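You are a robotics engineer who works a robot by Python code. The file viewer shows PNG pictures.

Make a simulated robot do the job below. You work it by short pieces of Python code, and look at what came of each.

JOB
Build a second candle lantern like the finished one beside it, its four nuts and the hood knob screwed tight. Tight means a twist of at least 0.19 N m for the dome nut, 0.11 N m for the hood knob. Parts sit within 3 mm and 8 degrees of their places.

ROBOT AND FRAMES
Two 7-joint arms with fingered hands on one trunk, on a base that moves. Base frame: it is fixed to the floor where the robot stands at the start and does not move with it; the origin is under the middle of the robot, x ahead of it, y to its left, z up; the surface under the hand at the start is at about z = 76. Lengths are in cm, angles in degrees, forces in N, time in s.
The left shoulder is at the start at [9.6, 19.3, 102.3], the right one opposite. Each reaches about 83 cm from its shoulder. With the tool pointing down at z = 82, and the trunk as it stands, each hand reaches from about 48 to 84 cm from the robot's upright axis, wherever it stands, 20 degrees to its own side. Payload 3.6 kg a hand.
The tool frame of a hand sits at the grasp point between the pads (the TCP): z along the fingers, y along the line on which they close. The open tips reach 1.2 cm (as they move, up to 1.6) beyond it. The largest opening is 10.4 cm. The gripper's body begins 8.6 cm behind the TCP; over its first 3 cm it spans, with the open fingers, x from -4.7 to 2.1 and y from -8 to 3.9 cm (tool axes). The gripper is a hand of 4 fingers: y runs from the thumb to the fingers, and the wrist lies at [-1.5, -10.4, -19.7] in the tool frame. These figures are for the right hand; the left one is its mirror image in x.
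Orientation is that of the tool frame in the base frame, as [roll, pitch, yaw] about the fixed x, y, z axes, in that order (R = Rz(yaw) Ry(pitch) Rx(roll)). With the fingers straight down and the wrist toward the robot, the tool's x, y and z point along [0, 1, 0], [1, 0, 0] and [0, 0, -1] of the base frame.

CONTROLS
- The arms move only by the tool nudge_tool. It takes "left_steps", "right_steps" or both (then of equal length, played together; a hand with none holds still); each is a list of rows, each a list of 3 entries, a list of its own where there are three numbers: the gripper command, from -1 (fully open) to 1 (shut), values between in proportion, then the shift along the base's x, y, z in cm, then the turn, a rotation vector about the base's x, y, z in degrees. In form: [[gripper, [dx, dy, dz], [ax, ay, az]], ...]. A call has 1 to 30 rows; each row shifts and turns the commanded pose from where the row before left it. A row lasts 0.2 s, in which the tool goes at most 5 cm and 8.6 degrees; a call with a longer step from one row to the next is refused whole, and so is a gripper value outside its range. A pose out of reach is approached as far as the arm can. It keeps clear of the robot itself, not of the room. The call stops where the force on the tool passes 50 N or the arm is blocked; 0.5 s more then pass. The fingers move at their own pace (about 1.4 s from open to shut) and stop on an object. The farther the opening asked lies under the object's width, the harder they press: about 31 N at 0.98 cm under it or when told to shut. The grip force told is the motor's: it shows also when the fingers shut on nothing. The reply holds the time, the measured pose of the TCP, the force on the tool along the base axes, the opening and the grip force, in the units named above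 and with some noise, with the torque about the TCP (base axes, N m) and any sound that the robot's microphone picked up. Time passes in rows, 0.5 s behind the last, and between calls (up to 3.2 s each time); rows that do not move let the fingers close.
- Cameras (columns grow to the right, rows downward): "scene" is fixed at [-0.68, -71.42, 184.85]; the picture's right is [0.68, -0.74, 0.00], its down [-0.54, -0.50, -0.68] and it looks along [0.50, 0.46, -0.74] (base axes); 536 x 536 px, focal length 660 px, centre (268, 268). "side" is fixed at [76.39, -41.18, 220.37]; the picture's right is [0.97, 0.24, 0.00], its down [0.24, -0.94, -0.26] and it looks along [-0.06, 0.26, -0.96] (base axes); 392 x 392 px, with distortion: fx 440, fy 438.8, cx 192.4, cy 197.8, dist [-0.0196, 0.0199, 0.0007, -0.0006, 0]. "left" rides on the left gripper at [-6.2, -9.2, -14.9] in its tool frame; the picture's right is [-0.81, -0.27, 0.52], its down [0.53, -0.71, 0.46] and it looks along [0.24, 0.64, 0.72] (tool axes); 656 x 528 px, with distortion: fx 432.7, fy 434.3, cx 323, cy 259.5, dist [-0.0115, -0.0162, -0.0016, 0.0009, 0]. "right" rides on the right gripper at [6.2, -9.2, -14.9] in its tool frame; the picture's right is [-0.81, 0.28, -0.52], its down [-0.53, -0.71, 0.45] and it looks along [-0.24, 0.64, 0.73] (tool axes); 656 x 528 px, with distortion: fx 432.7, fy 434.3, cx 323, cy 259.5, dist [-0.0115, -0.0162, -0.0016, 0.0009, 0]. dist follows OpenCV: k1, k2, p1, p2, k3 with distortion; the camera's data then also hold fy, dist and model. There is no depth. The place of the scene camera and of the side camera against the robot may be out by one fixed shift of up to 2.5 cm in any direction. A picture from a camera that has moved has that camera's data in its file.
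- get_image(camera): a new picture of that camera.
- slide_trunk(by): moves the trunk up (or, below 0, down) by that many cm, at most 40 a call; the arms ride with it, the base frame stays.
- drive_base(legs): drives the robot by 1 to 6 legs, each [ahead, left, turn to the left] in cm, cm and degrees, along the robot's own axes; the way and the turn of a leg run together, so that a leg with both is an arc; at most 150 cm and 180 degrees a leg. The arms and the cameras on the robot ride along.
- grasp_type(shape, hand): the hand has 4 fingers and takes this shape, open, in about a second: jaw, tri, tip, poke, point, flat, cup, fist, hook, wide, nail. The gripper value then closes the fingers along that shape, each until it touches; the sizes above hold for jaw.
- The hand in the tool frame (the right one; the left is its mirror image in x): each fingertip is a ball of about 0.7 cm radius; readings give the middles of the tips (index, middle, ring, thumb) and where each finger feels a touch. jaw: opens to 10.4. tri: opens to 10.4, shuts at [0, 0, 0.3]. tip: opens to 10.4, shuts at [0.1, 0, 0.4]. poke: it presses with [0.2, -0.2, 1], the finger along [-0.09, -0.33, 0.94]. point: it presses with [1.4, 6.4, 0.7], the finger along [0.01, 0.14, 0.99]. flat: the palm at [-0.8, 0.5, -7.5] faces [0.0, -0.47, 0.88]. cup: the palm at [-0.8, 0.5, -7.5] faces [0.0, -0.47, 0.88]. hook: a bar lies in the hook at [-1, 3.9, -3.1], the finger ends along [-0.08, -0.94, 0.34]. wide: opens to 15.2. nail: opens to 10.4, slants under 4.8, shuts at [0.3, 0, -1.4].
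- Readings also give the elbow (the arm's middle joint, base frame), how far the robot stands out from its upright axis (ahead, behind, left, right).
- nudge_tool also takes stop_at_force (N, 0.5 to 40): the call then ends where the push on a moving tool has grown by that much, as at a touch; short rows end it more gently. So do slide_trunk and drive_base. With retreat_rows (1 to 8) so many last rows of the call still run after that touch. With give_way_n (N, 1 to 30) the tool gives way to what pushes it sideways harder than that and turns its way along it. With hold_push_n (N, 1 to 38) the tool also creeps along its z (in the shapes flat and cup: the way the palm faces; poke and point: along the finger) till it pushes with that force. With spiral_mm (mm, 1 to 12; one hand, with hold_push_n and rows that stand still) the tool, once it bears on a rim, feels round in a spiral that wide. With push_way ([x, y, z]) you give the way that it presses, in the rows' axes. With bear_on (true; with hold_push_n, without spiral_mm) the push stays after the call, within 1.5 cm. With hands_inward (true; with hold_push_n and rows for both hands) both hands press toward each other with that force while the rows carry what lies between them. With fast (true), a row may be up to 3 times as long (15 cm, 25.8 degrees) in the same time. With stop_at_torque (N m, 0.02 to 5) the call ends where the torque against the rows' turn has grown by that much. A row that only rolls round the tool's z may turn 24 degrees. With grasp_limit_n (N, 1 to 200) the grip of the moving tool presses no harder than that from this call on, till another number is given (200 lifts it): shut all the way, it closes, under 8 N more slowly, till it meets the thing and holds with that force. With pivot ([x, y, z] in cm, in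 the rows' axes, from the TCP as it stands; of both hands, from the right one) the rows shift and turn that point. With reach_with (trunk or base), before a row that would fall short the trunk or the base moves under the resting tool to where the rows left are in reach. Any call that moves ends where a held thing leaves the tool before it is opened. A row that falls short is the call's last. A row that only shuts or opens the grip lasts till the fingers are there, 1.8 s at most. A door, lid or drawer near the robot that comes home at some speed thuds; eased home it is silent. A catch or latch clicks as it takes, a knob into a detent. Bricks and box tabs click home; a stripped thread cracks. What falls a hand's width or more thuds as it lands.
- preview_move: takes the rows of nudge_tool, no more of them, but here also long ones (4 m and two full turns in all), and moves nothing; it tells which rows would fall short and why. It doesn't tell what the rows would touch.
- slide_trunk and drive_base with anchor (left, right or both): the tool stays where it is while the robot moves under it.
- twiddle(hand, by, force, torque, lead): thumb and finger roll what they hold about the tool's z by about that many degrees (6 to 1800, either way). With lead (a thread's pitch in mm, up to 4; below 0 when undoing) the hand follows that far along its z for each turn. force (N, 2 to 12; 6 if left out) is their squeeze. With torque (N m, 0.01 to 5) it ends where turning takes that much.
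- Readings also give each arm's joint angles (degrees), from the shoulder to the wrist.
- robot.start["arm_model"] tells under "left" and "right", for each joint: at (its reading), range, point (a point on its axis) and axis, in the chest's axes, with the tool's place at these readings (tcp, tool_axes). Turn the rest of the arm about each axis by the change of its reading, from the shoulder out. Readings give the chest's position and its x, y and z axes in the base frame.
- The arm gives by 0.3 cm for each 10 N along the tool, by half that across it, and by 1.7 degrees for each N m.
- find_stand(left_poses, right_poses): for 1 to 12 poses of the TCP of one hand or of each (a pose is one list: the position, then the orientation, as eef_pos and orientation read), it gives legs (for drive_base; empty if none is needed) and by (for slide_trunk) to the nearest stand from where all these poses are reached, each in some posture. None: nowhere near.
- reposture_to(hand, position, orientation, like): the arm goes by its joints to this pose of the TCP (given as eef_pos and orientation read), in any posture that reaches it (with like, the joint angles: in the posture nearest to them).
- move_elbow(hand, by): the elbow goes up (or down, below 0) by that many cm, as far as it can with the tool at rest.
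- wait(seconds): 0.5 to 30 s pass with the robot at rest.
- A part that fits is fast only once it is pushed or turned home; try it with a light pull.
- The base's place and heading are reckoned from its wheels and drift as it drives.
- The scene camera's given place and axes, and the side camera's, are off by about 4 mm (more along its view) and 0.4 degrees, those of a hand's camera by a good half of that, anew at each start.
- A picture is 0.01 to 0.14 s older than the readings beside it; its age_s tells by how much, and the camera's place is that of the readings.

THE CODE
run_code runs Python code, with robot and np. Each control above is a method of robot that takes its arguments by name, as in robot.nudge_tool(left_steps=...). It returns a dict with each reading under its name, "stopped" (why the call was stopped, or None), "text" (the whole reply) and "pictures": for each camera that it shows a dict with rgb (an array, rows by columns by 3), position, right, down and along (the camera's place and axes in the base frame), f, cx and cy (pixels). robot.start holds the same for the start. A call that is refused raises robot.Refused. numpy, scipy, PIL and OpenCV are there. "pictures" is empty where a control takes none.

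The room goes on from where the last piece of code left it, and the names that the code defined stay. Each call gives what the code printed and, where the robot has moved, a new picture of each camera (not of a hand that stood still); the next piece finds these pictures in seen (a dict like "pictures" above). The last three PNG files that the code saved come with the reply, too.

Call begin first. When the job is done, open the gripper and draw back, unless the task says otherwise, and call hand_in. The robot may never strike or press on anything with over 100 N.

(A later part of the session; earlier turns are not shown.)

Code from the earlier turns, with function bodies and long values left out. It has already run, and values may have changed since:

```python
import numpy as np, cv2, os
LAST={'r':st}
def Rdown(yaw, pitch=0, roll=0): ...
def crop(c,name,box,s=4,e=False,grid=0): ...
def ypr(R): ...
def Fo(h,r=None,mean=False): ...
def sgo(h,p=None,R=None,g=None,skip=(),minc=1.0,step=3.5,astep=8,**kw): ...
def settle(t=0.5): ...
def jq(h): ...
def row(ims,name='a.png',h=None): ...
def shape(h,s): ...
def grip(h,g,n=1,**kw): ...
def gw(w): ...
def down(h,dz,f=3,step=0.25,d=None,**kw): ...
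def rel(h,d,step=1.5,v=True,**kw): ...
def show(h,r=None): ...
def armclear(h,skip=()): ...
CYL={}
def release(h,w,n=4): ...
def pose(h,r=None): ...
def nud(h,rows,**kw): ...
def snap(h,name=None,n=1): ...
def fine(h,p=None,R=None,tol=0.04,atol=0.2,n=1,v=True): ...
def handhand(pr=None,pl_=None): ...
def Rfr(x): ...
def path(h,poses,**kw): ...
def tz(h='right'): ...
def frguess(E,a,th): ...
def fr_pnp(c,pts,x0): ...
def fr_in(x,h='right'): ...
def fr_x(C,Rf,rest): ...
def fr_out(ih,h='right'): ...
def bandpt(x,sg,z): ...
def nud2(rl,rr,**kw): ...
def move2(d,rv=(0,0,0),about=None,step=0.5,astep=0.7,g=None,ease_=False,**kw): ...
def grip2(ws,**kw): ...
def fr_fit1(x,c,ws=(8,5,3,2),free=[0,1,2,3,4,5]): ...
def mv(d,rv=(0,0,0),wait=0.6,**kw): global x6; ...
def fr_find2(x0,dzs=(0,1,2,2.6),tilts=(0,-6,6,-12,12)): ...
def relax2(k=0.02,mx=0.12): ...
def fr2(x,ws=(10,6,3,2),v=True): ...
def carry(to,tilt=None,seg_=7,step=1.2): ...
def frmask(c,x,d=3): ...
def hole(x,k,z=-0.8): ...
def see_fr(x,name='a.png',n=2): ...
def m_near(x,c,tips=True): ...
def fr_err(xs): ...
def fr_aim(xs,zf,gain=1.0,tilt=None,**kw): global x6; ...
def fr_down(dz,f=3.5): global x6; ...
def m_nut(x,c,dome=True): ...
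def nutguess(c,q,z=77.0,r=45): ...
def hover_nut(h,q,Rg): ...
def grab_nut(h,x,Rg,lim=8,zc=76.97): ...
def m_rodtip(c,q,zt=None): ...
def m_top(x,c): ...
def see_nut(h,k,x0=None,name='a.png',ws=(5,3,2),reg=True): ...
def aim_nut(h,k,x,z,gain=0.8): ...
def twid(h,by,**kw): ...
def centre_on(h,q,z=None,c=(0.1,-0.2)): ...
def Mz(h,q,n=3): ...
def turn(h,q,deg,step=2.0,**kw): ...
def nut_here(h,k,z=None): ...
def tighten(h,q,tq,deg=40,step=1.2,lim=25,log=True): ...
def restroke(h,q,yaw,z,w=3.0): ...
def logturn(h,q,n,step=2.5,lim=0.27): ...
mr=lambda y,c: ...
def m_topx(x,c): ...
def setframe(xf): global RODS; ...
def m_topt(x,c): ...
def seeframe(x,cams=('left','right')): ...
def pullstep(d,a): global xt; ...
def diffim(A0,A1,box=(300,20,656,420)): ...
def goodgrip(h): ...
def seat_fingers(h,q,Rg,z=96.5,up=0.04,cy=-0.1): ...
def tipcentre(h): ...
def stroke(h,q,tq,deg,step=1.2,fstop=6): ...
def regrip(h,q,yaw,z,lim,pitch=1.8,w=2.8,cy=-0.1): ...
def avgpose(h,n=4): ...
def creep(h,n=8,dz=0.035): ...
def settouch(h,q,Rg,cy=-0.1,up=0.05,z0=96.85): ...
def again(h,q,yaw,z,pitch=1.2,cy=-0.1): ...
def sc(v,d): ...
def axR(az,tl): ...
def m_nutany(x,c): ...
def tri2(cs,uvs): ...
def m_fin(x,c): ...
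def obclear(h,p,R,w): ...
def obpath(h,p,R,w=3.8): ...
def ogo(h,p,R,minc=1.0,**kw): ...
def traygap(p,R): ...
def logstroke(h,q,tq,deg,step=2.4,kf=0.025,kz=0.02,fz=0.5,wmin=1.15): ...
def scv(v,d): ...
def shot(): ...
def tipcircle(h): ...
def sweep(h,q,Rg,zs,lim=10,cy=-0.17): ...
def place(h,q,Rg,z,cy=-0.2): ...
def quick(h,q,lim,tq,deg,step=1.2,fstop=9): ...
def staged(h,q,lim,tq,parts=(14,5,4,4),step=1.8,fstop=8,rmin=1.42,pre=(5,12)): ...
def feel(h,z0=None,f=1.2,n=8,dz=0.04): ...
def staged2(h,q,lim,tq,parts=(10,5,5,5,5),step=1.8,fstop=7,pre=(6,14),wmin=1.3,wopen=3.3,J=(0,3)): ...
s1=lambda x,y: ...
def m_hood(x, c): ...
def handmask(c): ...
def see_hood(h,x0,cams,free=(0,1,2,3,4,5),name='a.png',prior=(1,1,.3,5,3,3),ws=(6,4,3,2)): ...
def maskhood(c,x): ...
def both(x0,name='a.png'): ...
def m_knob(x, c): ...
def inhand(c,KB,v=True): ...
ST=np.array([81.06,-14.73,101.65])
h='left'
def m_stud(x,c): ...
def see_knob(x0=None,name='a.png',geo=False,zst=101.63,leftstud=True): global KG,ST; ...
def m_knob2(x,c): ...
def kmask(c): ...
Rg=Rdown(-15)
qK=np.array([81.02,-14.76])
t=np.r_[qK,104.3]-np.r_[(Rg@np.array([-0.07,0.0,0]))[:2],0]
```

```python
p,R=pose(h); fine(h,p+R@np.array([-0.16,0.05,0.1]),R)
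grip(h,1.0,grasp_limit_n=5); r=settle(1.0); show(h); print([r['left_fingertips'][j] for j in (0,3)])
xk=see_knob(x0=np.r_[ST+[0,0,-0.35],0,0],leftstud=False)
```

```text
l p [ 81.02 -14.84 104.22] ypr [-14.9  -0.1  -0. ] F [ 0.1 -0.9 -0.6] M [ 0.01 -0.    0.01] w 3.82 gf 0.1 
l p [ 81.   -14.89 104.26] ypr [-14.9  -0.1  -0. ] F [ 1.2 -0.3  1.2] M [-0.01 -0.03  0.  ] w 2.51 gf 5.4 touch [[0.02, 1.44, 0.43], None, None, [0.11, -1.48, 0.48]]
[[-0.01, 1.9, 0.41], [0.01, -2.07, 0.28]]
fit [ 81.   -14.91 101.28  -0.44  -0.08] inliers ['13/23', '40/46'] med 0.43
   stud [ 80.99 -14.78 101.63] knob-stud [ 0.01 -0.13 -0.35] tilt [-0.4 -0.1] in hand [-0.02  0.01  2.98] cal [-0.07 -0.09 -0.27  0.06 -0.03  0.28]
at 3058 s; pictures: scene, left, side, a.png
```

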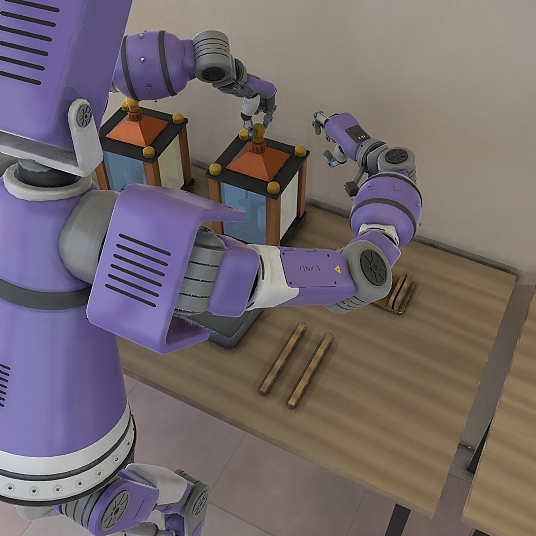

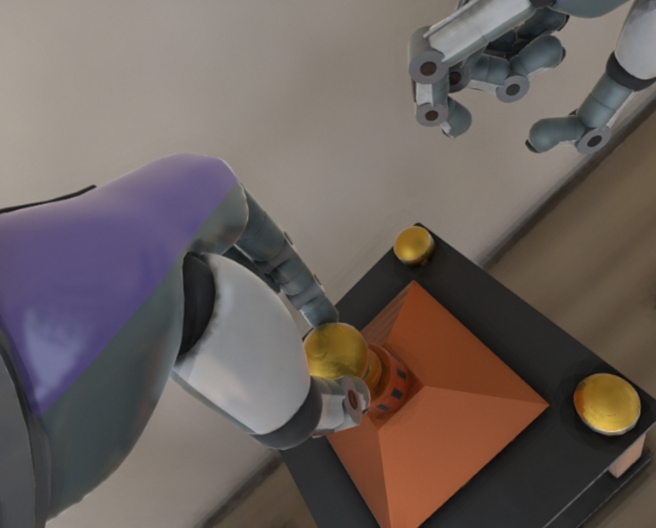

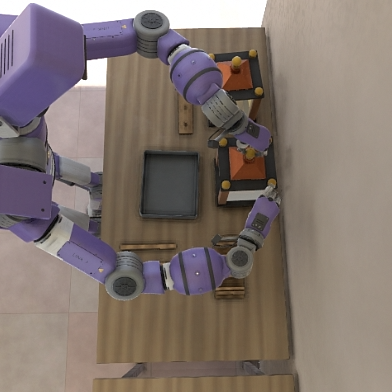

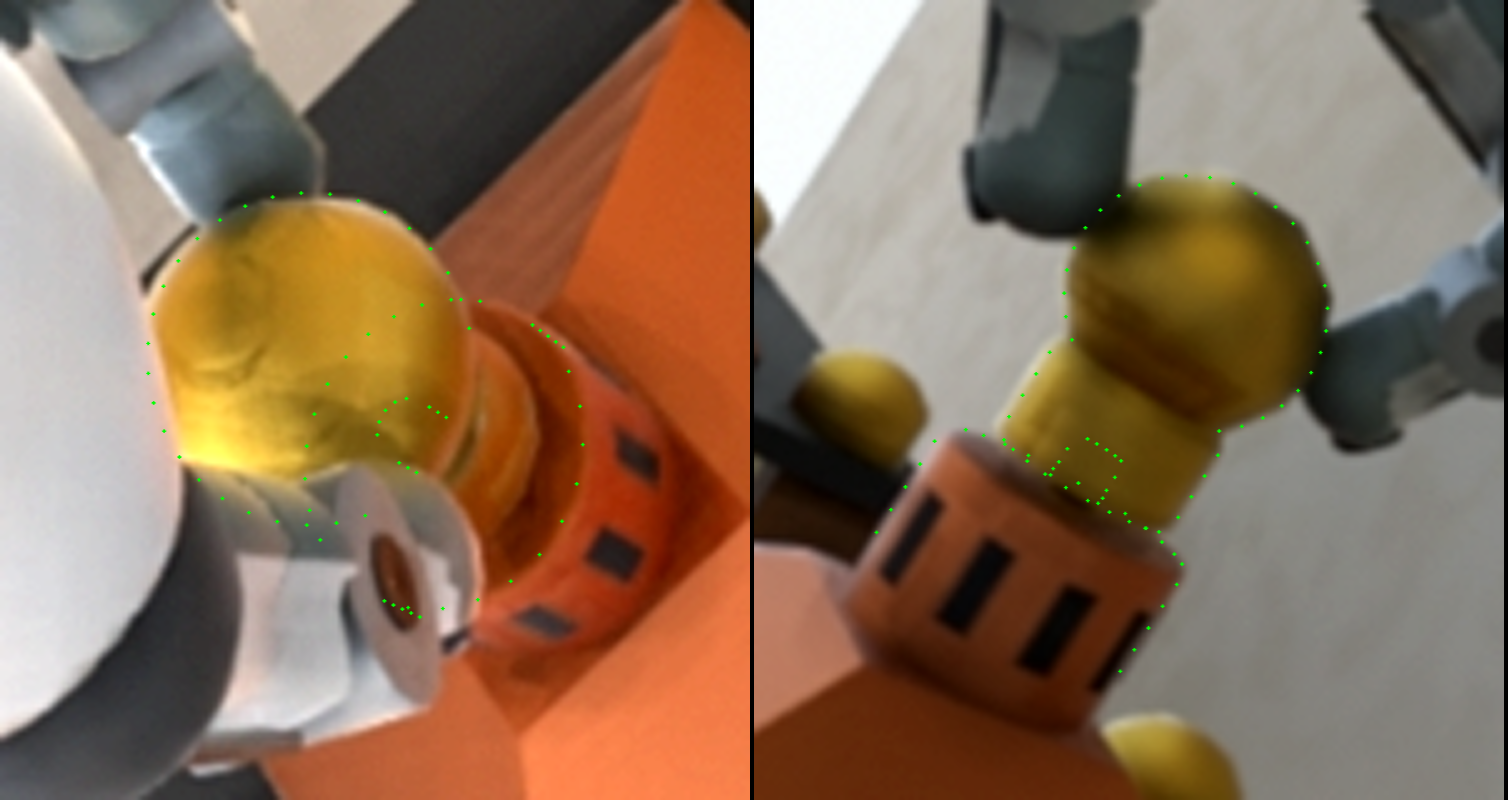

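```python
r=twid(h,180,force=5,torque=0.04,lead=1.0); print([r['left_fingertips'][j] for j in (0,3)])
xk=see_knob(x0=np.r_[ST+[0,0,-0.4],0,0],leftstud=False)
```

```text
>> fingers rolled: 179.0 | strokes: 7
l p [ 81.08 -14.93 104.18] ypr [-14.8  -0.2   0. ] F [-0.2  0.4  0.4] M [-0.01 -0.03  0.01] w 3.42 gf 0.0 
[[-0.04, 2.34, 0.44], [0.01, -2.54, 0.26]]
fit [ 80.99 -14.94 101.26   0.08  -0.23] inliers ['17/24', '44/46'] med 0.36
   stud [ 80.99 -14.78 101.63] knob-stud [-0.   -0.16 -0.37] tilt [ 0.1 -0.2] in hand [-0.03 -0.08  2.92] cal [-0.01 -0.13 -0.3   0.07 -0.04  0.27]
at 3072 s; pictures: scene, left, side, a.png
```

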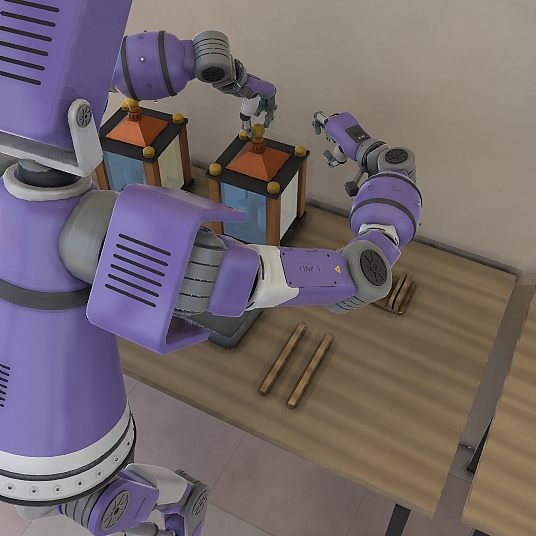

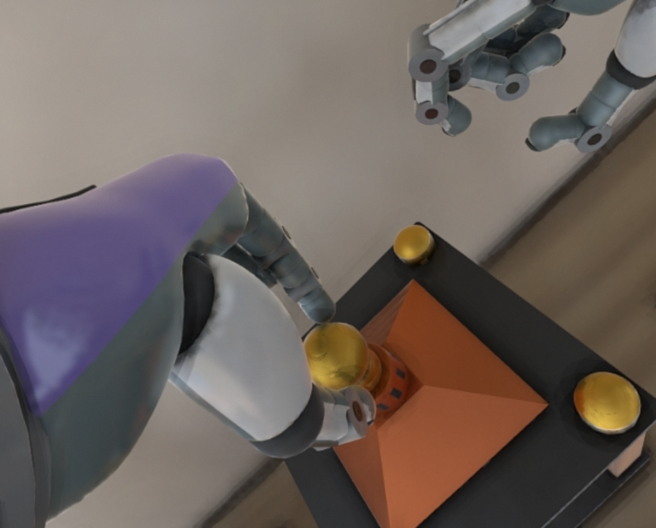

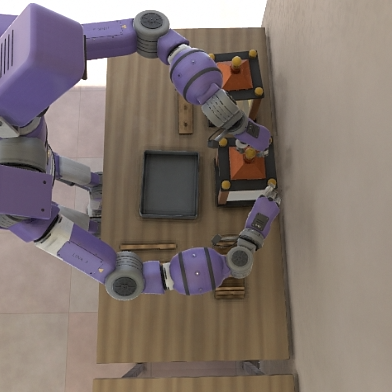

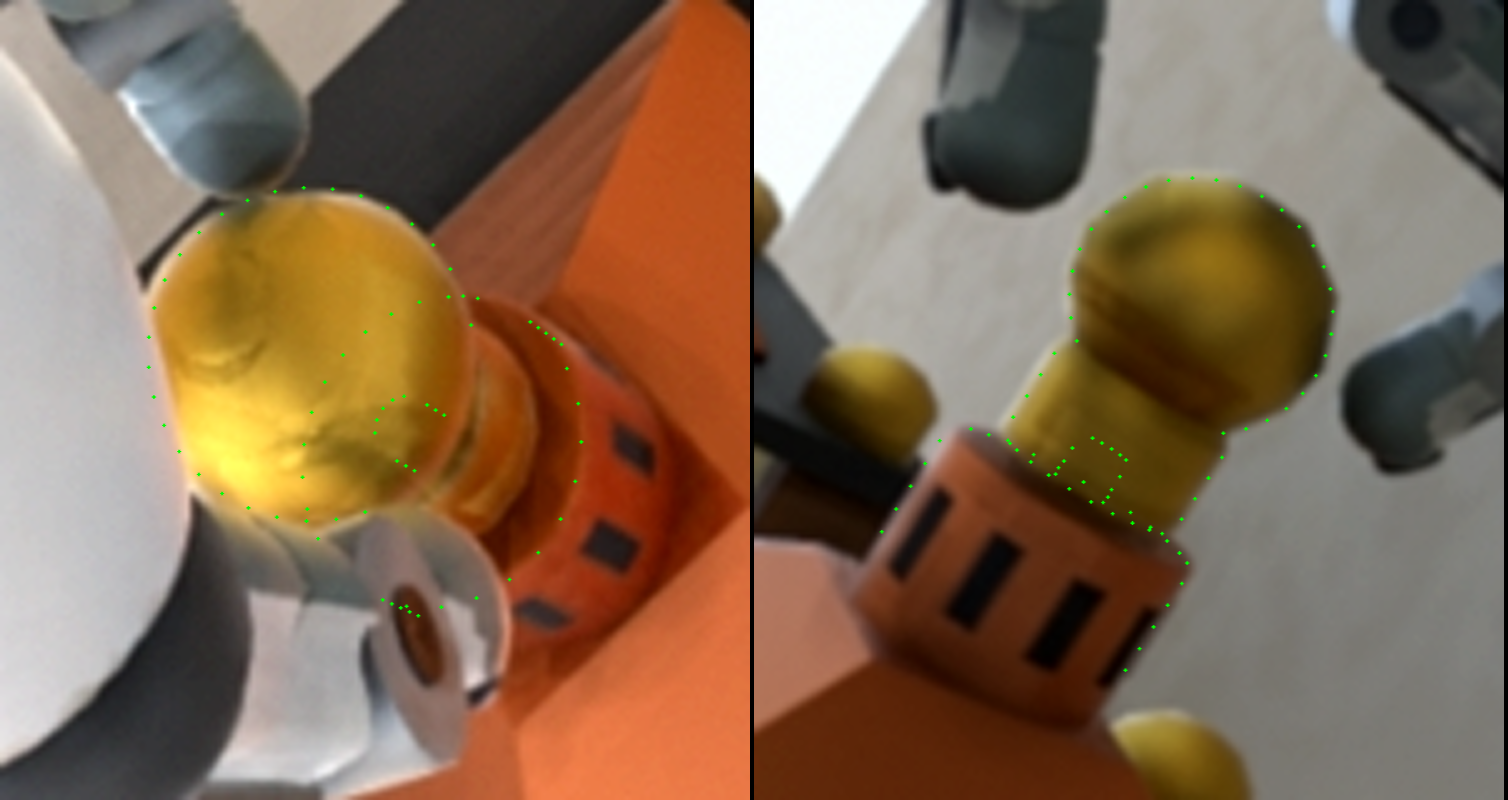

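```python
r=twid(h,360,force=5,torque=0.04,lead=1.0)
xk=see_knob(x0=np.r_[ST+[0,-0.1,-0.47],0,0],leftstud=False)
```

```text
>> fingers rolled: 360.0 | strokes: 11
l p [ 81.05 -14.93 104.24] ypr [-14.8  -0.2   0. ] F [ 0.5 -0.4  0.7] M [0.01 0.02 0.03] w 2.94 gf 0.0 
fit [ 81.02 -14.87 101.08   0.03  -0.83] inliers ['19/26', '41/44'] med 0.34
   stud [ 80.99 -14.78 101.63] knob-stud [ 0.03 -0.09 -0.55] tilt [ 0.  -0.8] in hand [ 0.06 -0.03  3.16] cal [-0.03 -0.1  -0.32  0.1  -0.01  0.27]
at 3097 s; pictures: scene, left, side, a.png
```

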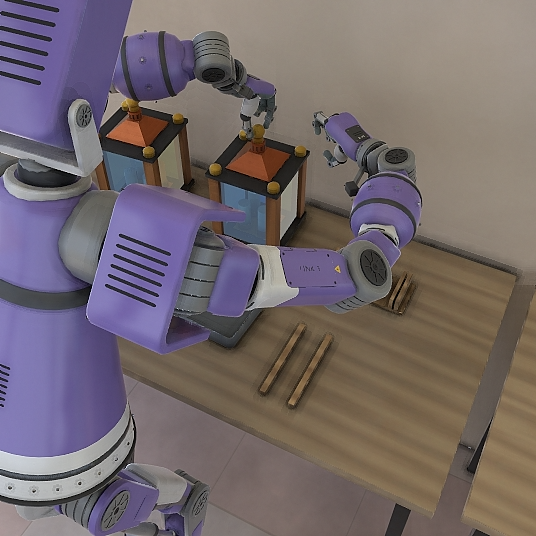

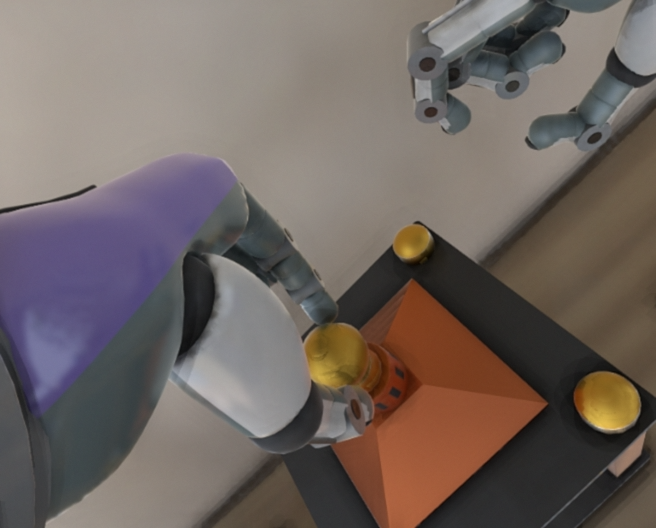

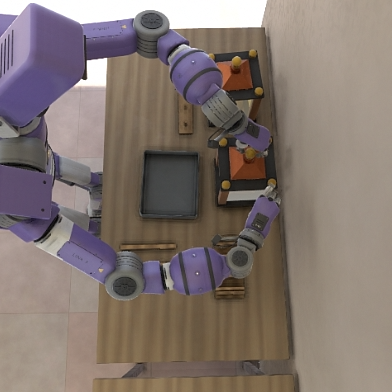

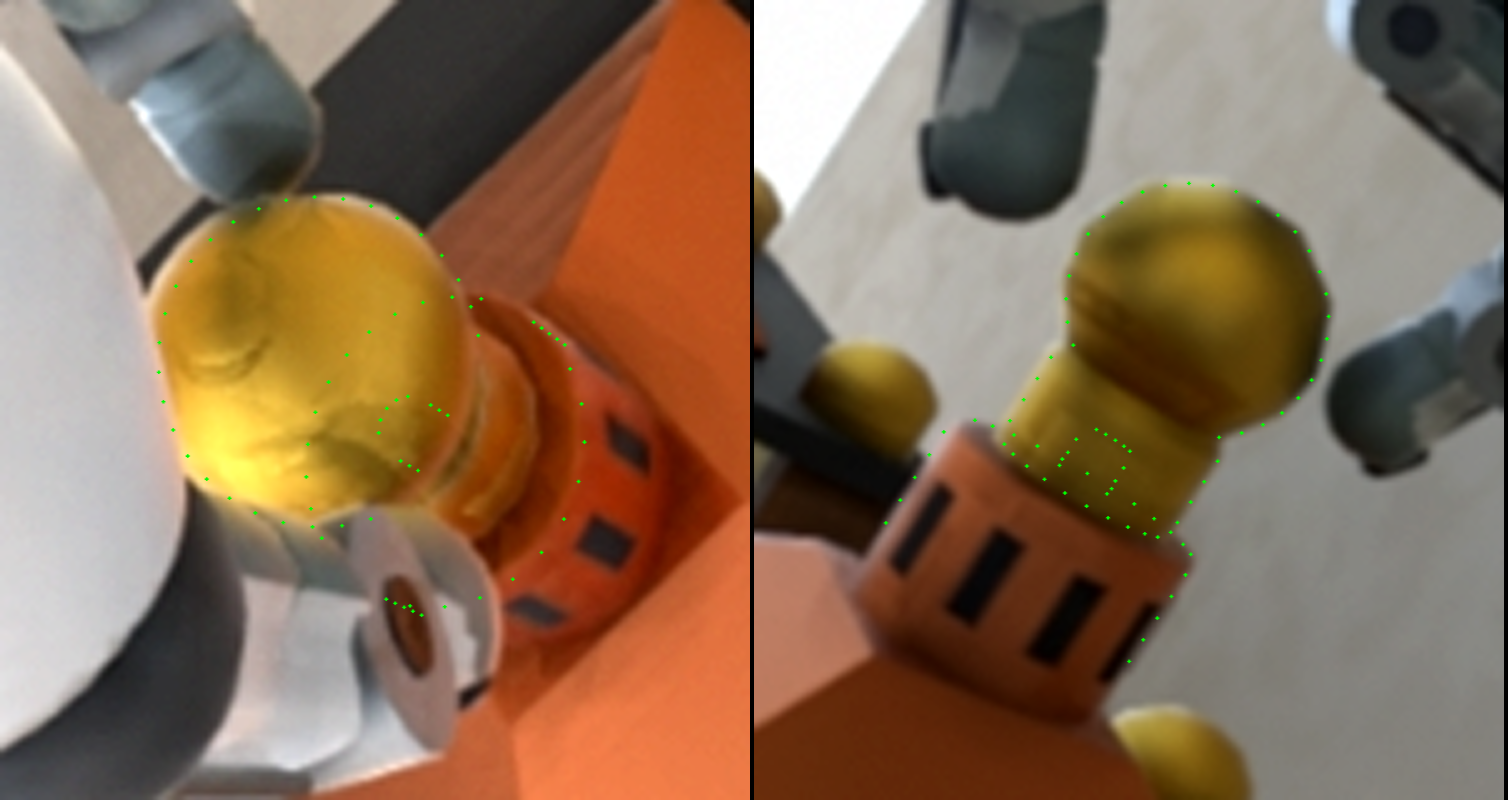

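```python
release(h,3.4,2); p,R=pose(h); fine(h,p+[0,0,-0.25],R)
r=twid(h,540,force=5,torque=0.04,lead=1.0)
xk=see_knob(x0=np.r_[ST+[0,-0.1,-0.65],0,0],leftstud=False)
```

```text
l p [ 81.05 -14.93 104.24] ypr [-14.8  -0.2   0. ] F [-0.3  0.  -0. ] M [0.   0.01 0.04] w 3.4 gf 0.0 
l p [ 81.08 -14.94 103.97] ypr [-14.8  -0.2   0. ] F [ 1.1 -0.4 -0.4] M [ 0.02 -0.01 -0.01] w 3.4 gf 0.0 
   >> fingers rolled: 156.0 | strokes: 4 | stopped: the twist at the wrist rose to the torque asked for
l p [ 81.02 -14.95 103.98] ypr [-14.8  -0.2   0. ] F [ 0.2 -0.1  0.7] M [ 0.03 -0.03 -0.01] w 3.26 gf 0.1 
fit [ 80.99 -14.91 101.11  -0.02  -0.69] inliers ['20/22', '36/45'] med 0.35
   stud [ 80.99 -14.78 101.63] knob-stud [ 0.   -0.13 -0.52] tilt [-0.  -0.7] in hand [ 0.03 -0.03  2.87] cal [-0.03 -0.18 -0.29  0.03 -0.04  0.3 ]
at 3110 s; pictures: scene, left, side, a.png
```

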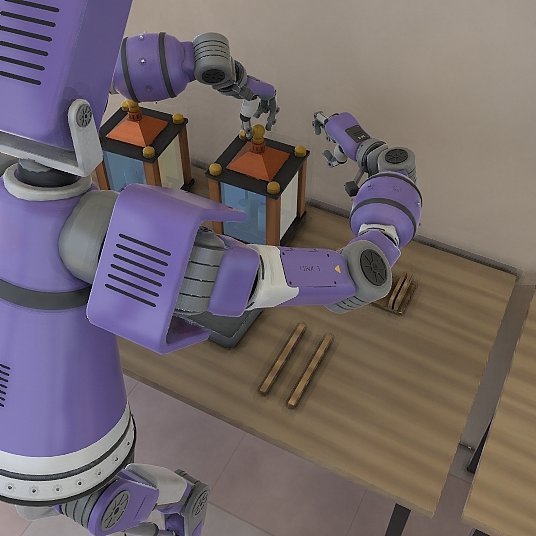

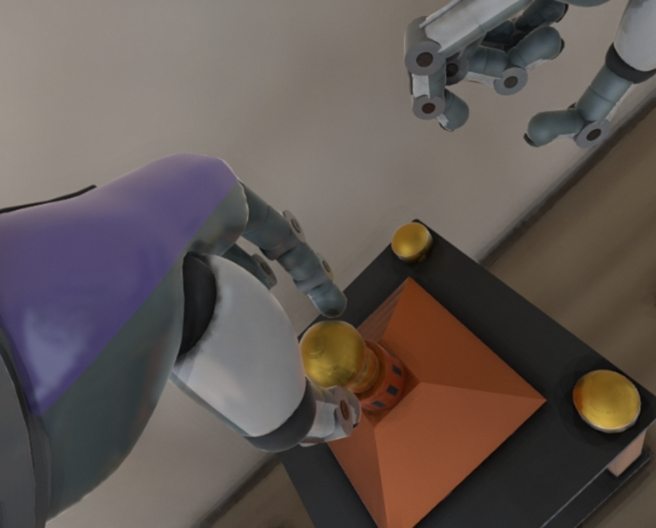

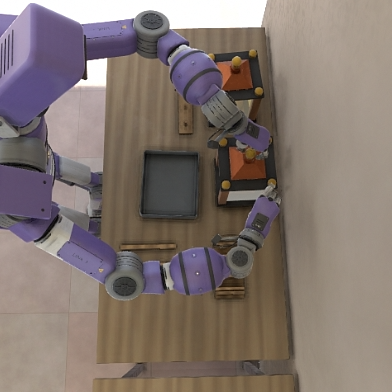

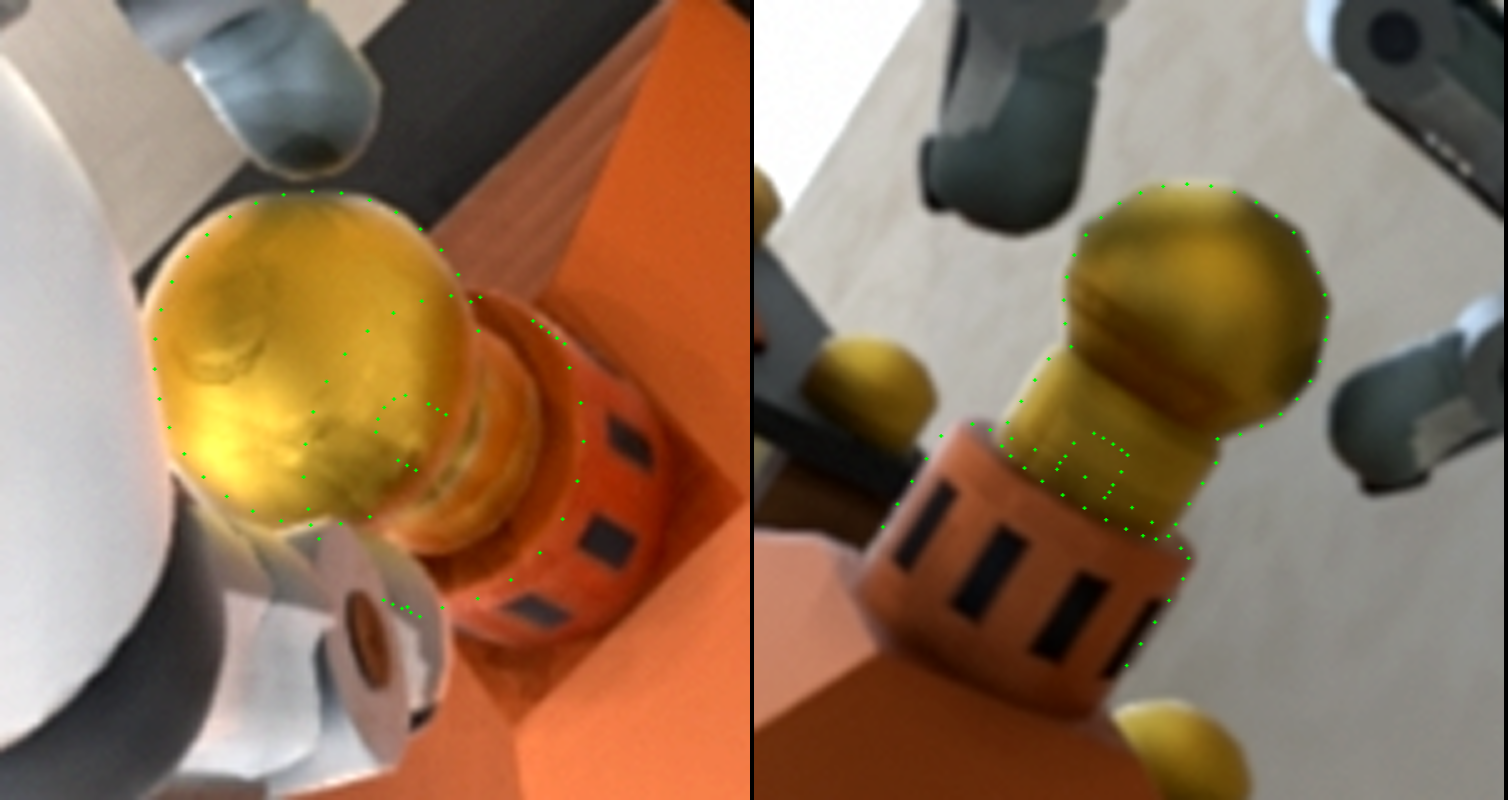

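```python
r=twid(h,360,force=6,torque=0.055,lead=1.0)
xk=see_knob(x0=np.r_[ST+[0,-0.1,-0.65],0,0],leftstud=False)
c=snap('right','K8',4); row([crop(c,None,[115,160,205,250],9,True),crop(c,None,[20,55,95,130],10,True)],'b.png')
```

```text
>> fingers rolled: 37.0 | strokes: 1 | stopped: the twist at the wrist rose to the torque asked for
l p [ 81.01 -14.95 103.99] ypr [-14.8  -0.2   0. ] F [-0.6  0.3  0.1] M [0. 0. 0.] w 2.98 gf 0.2 
fit [ 81.02 -14.88 100.98  -1.02  -2.36] inliers ['17/23', '38/45'] med 0.32
   stud [ 80.99 -14.78 101.63] knob-stud [ 0.03 -0.1  -0.65] tilt [-1.  -2.4] in hand [ 0.07 -0.    3.01] cal [-0.08 -0.07 -0.3   0.08 -0.01  0.3 ]
at 3115 s; pictures: scene, side, a.png, b.png
```

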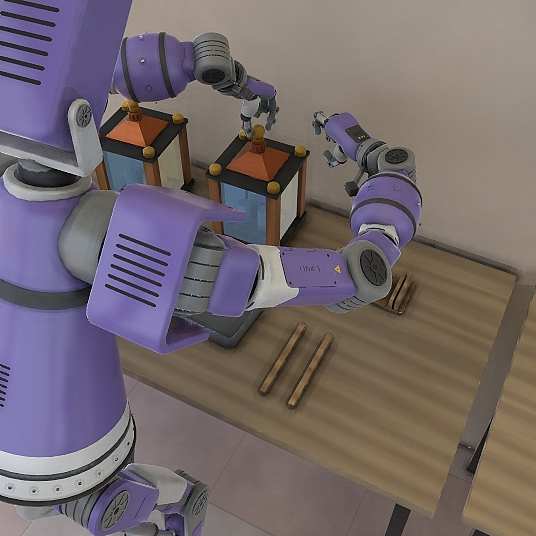

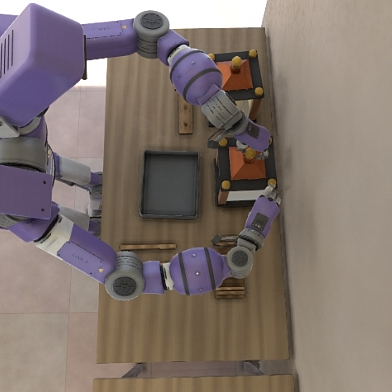

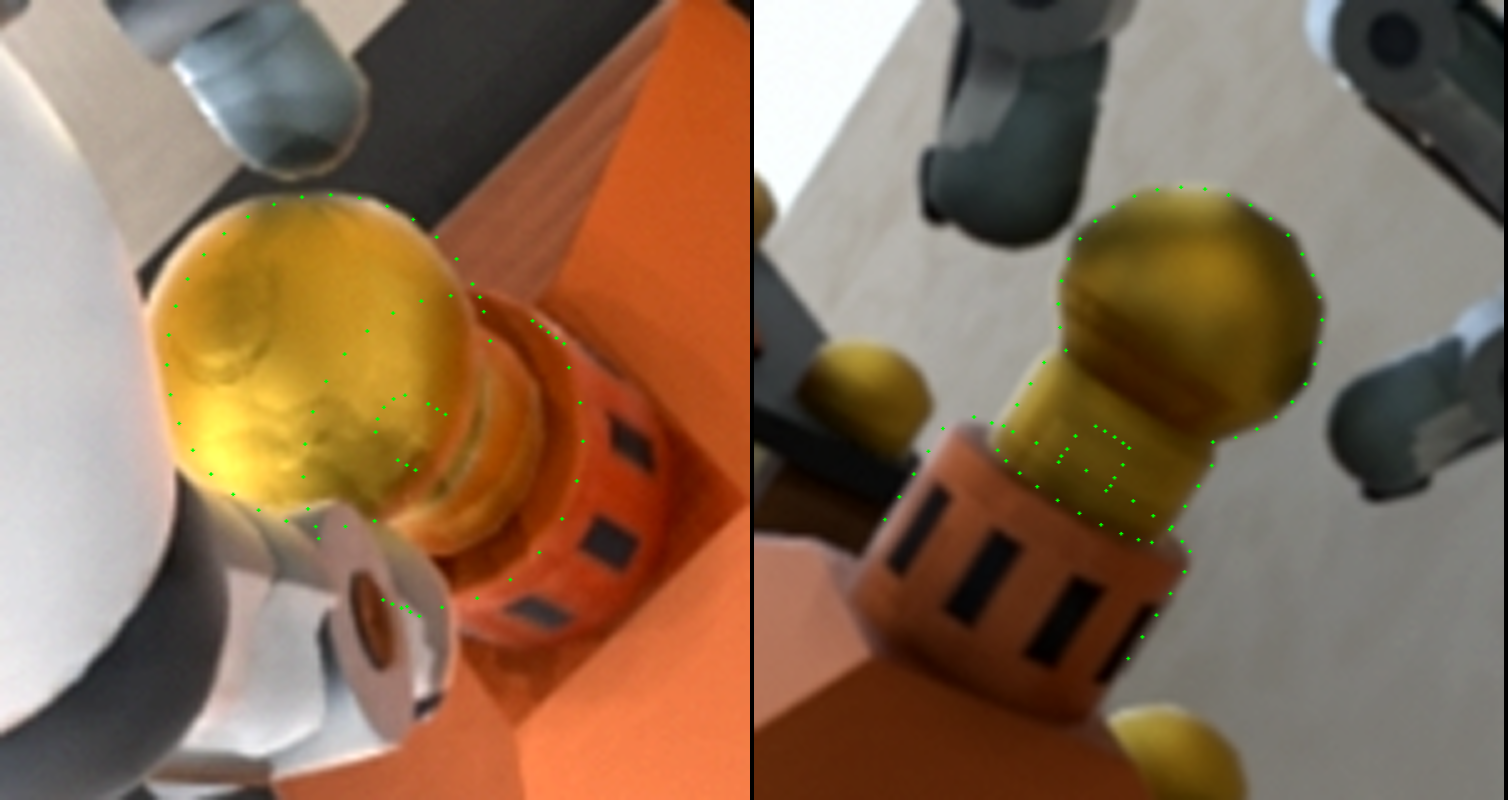

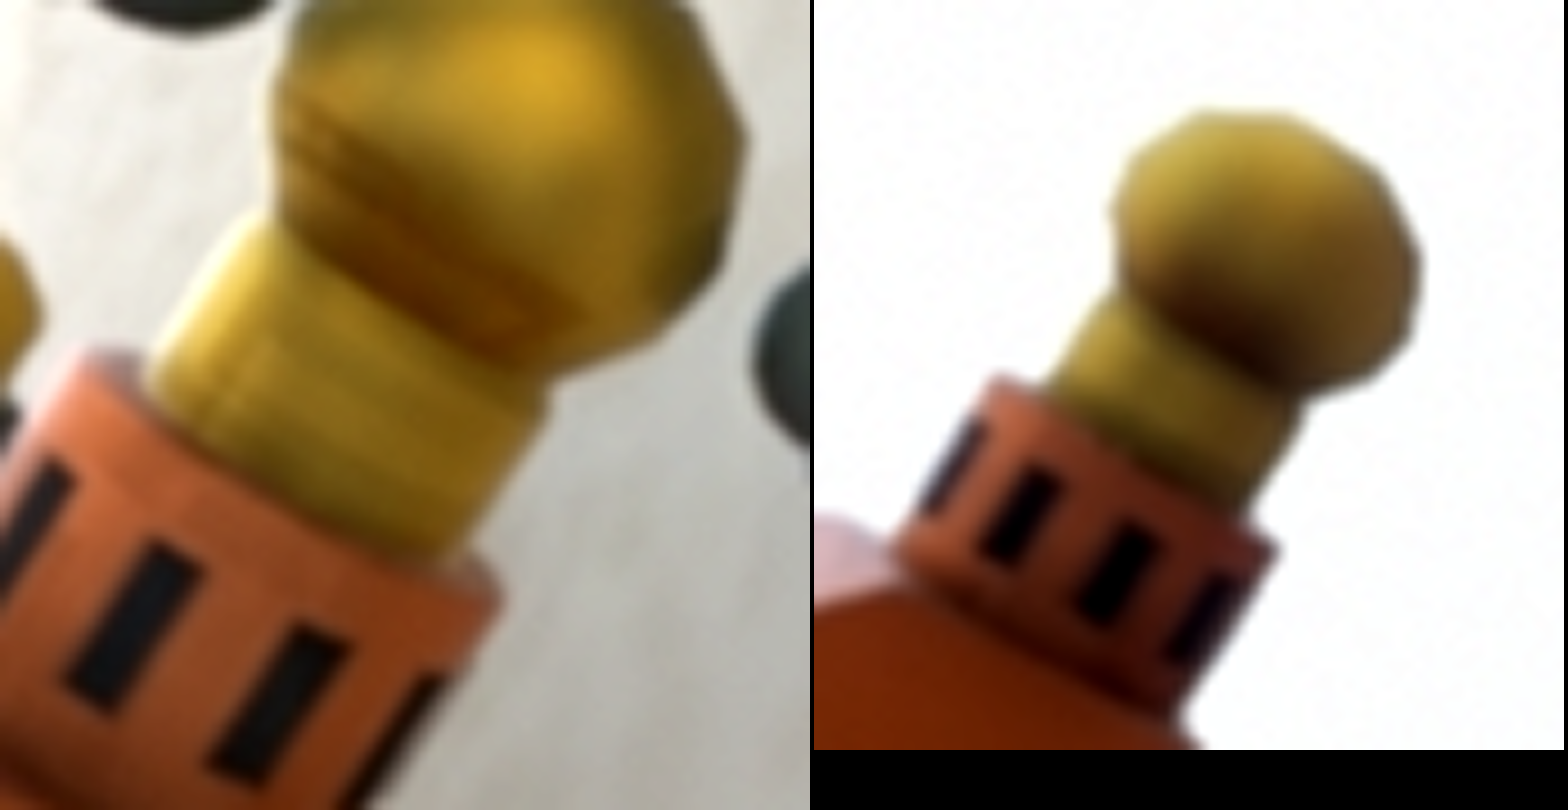

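```python
release(h,4.0,2); rel(h,[0,0,2.0],v=False,stop_at_force=2); rel(h,[0,0,3.0],v=False)
shape(h,'tri'); nud(h,[[gw(4.0),[0,0,0],[0,0,0]]]*8)
Rg=Rdown(-10); qK=np.array([81.0,-14.9]); t=np.r_[qK,103.9]-np.r_[(Rg@np.array([0,0.05,0]))[:2],0]
fine(h,t+[0,0,3.2],Rg,v=False); down(h,3.2,f=1.8,step=0.3); fine(h,t,Rg)
grip(h,1.0,grasp_limit_n=5); r=settle(1.0); show(h); print(tipcircle(h),tipcentre(h)[1],[r['left_fingertips'][j] for j in (0,1,3)])
xk=see_knob(x0=np.r_[ST+[0,-0.1,-0.62],0,0],leftstud=False)
```

```text
l p [ 81.01 -14.95 103.99] ypr [-14.8  -0.2   0. ] F [-0.1  0.3 -0. ] M [-0.01 -0.01  0.01] w 3.7 gf 0.2 
l p [ 80.98 -14.87 103.86] ypr [-10.1   0.2  -0. ] F [0.7 0.6 0.6] M [-0.01  0.02  0.02] w 4.01 gf 0.0 
l p [ 80.94 -14.9  103.87] ypr [-10.  -0.   0.] F [-0.3  0.8 -0.5] M [ 0.01  0.02 -0.02] w 4.01 gf 0.1 
l p [ 80.94 -14.9  103.87] ypr [-10.  -0.   0.] F [ 1.6  0.6 -0.2] M [0.01 0.01 0.  ] w 2.19 gf 4.9 touch [[-0.63, 1.28, 0.26], [0.69, 1.37, 0.24], None, [0.01, -1.42, 0.29]]
(array([0.01, 0.02]), np.float64(2.0272106696335315)) [ 80.96 -14.89] [[-0.9, 1.83, 0.36], [0.85, 1.86, 0.58], [-0.04, -2.01, 0.28]]
fit [ 81.   -14.91 100.95   0.17  -0.23] inliers ['15/21', '31/44'] med 0.42
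   stud [ 80.99 -14.78 101.63] knob-stud [ 0.01 -0.13 -0.68] tilt [ 0.2 -0.2] in hand [-0.    0.06  2.92] cal [-0.02 -0.   -0.21  0.12 -0.05  0.28]
at 3129 s; pictures: scene, left, side, a.png
```

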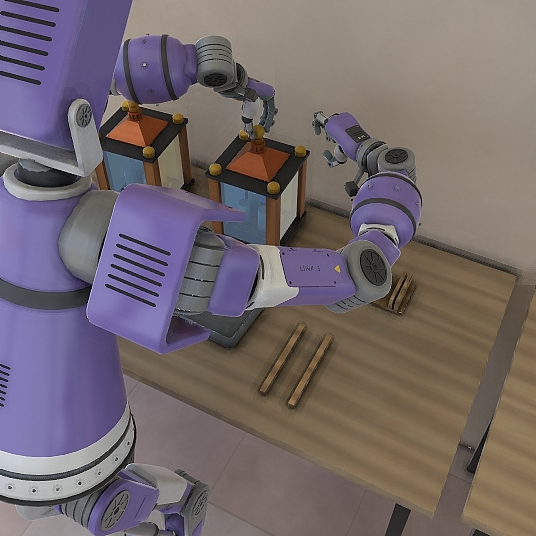

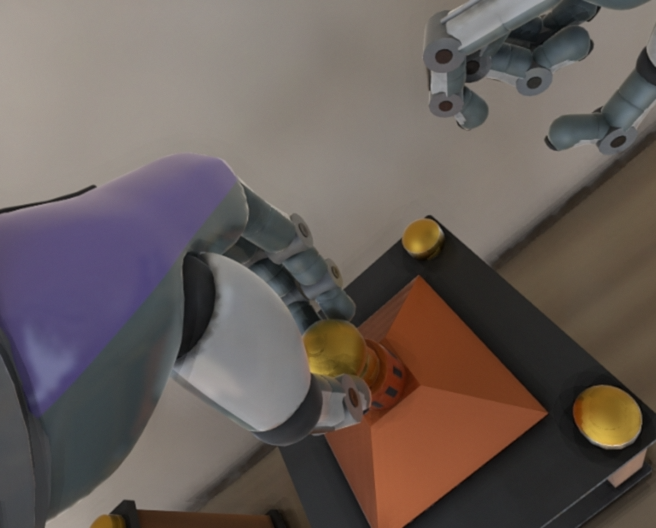

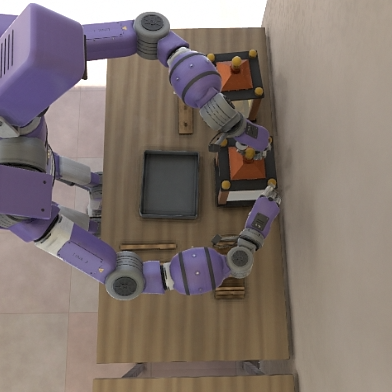

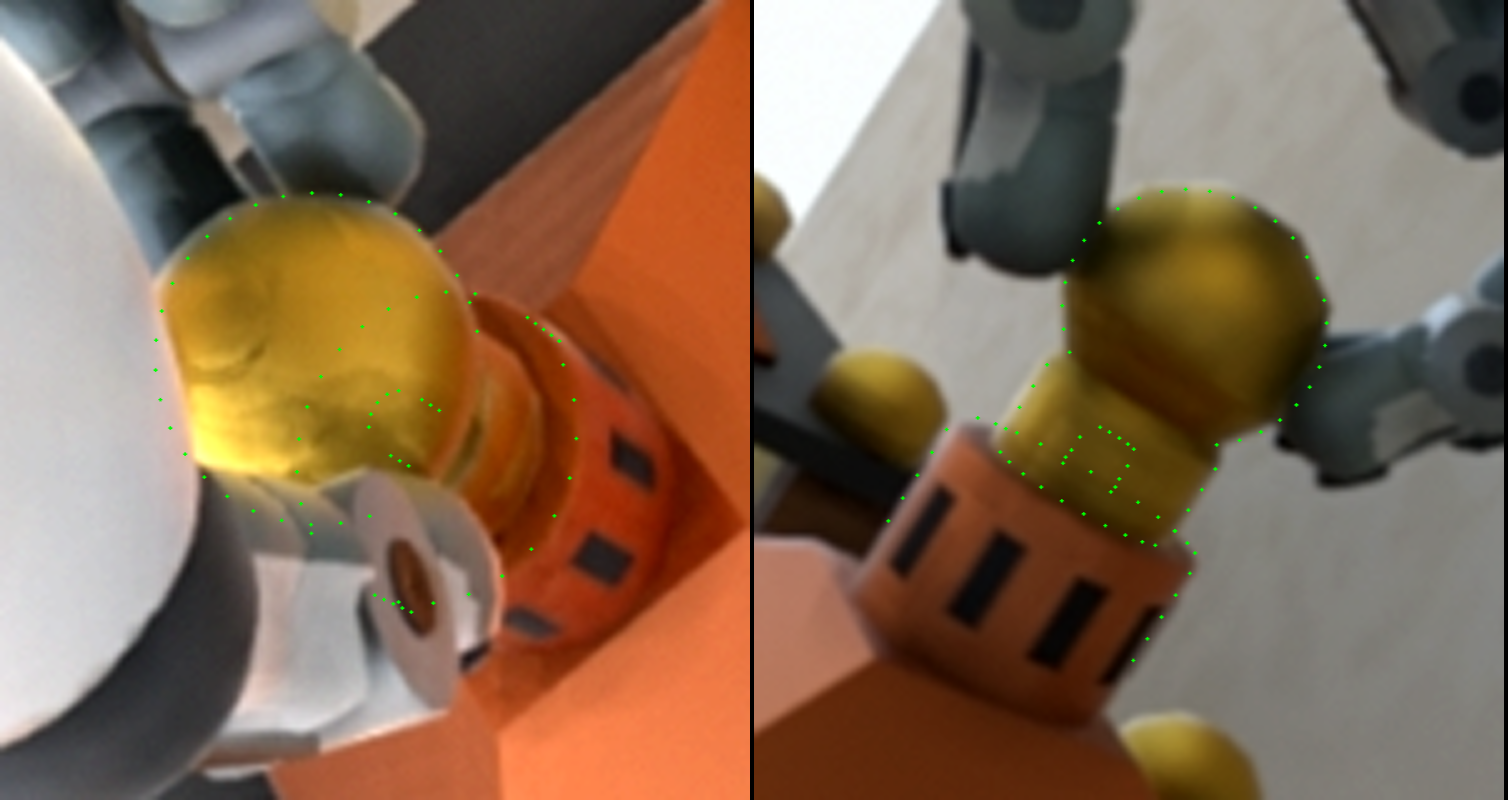

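```python
release(h,3.6,3); p,R=pose(h); fine(h,p+[0.04,0.0,0.14],R); qK=np.array([81.0,-14.89])
staged2(h,qK,14,0.15,parts=(6,3,3,3,3,3,3,3,3),pre=(5,10),wmin=1.75,wopen=3.7,J=(0,1,3)) if False else None
def staged3(h,q,lim,tq,parts,pre=(5,10),wmin=1.75):
    for l in list(pre)+[lim]:
        grip(h,1.0,grasp_limit_n=l); r=settle(0.5)
    show(h); y0=ypr(pose(h)[1])[0]
    if r[h+'_gripper_width']<wmin or abs(Fo(h,r,True)[2])>3.5: print('bad grip'); release(h,3.7); return
    for deg in parts:
        r=turn(h,q,-deg,1.5,stop_at_force=5); m=Mz(h,q,1); F=Fo(h,None,True); r2=LAST['r']; T=r2.get(h+'_touch') or [None]*4
        print('  turned',(ypr(pose(h)[1])[0]-y0).round(1),'m',round(m,3),'F',F.round(1),'z',pose(h)[0][2].round(2),'w',r2[h+'_gripper_width'],[T[j] and T[j][2] for j in (0,1,3)])
        if r['stopped'] or np.linalg.norm(F)>5 or F[2]<-2.2 or r2[h+'_gripper_width']<wmin: print('abort'); break
        if m>tq-0.01:
            mm=Mz(h,q,4); print('  held',round(mm,3))
            if mm>tq: break
    release(h,3.7,4)
staged3(h,qK,14,0.15,(6,3,3,3,3,3,3,3,3))
xk=see_knob(x0=np.r_[ST+[0,-0.1,-0.65],0,0],leftstud=False)
```

```text
l p [ 80.93 -14.91 103.85] ypr [-10.  -0.   0.] F [-0.1 -0.4 -0.1] M [-0.03  0.01  0.  ] w 3.37 gf 0.1 
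l p [ 80.97 -14.9  104.02] ypr [-10.  -0.   0.] F [ 0.4 -0.   0. ] M [-0.   -0.01  0.02] w 3.37 gf 0.1 
l p [ 80.97 -14.9  104.05] ypr [-10.  -0.   0.] F [ 0.5 -1.   0.7] M [ 0.01 -0.03  0.03] w 2.11 gf 13.7 touch [[-0.63, 1.24, 0.57], [0.68, 1.54, 0.46], None, [0.13, -1.41, 0.52]]
  turned -6.0 m 0.12 F [-0.  -0.   2.7] z 104.07 w 2.06 [0.61, 0.57, 0.51]
  turned -9.0 m 0.12 F [-0.2 -0.2  0.9] z 104.08 w 2.04 [0.61, 0.65, 0.54]
  turned -11.9 m 0.151 F [-0.9 -0.4  2.2] z 104.09 w 1.88 [0.49, 0.66, 0.57]
  held 0.136
  turned -14.9 m 0.161 F [-0.6 -0.7  2.8] z 104.09 w 1.86 [0.43, 0.61, 0.54]
  held 0.166
l p [ 80.93 -14.82 104.07] ypr [-25.    0.1   0.1] F [-0.2  0.1  0. ] M [0.01 0.02 0.02] w 3.73 gf 0.3 
fit [ 81.06 -14.84 100.96  -0.73  -0.56] inliers ['19/26', '36/44'] med 0.44
   stud [ 80.99 -14.78 101.63] knob-stud [ 0.06 -0.06 -0.67] tilt [-0.7 -0.6] in hand [0.04 0.12 3.11] cal [-0.01 -0.04 -0.28  0.12 -0.03  0.29]
at 3148 s; pictures: scene, left, side, a.png
```

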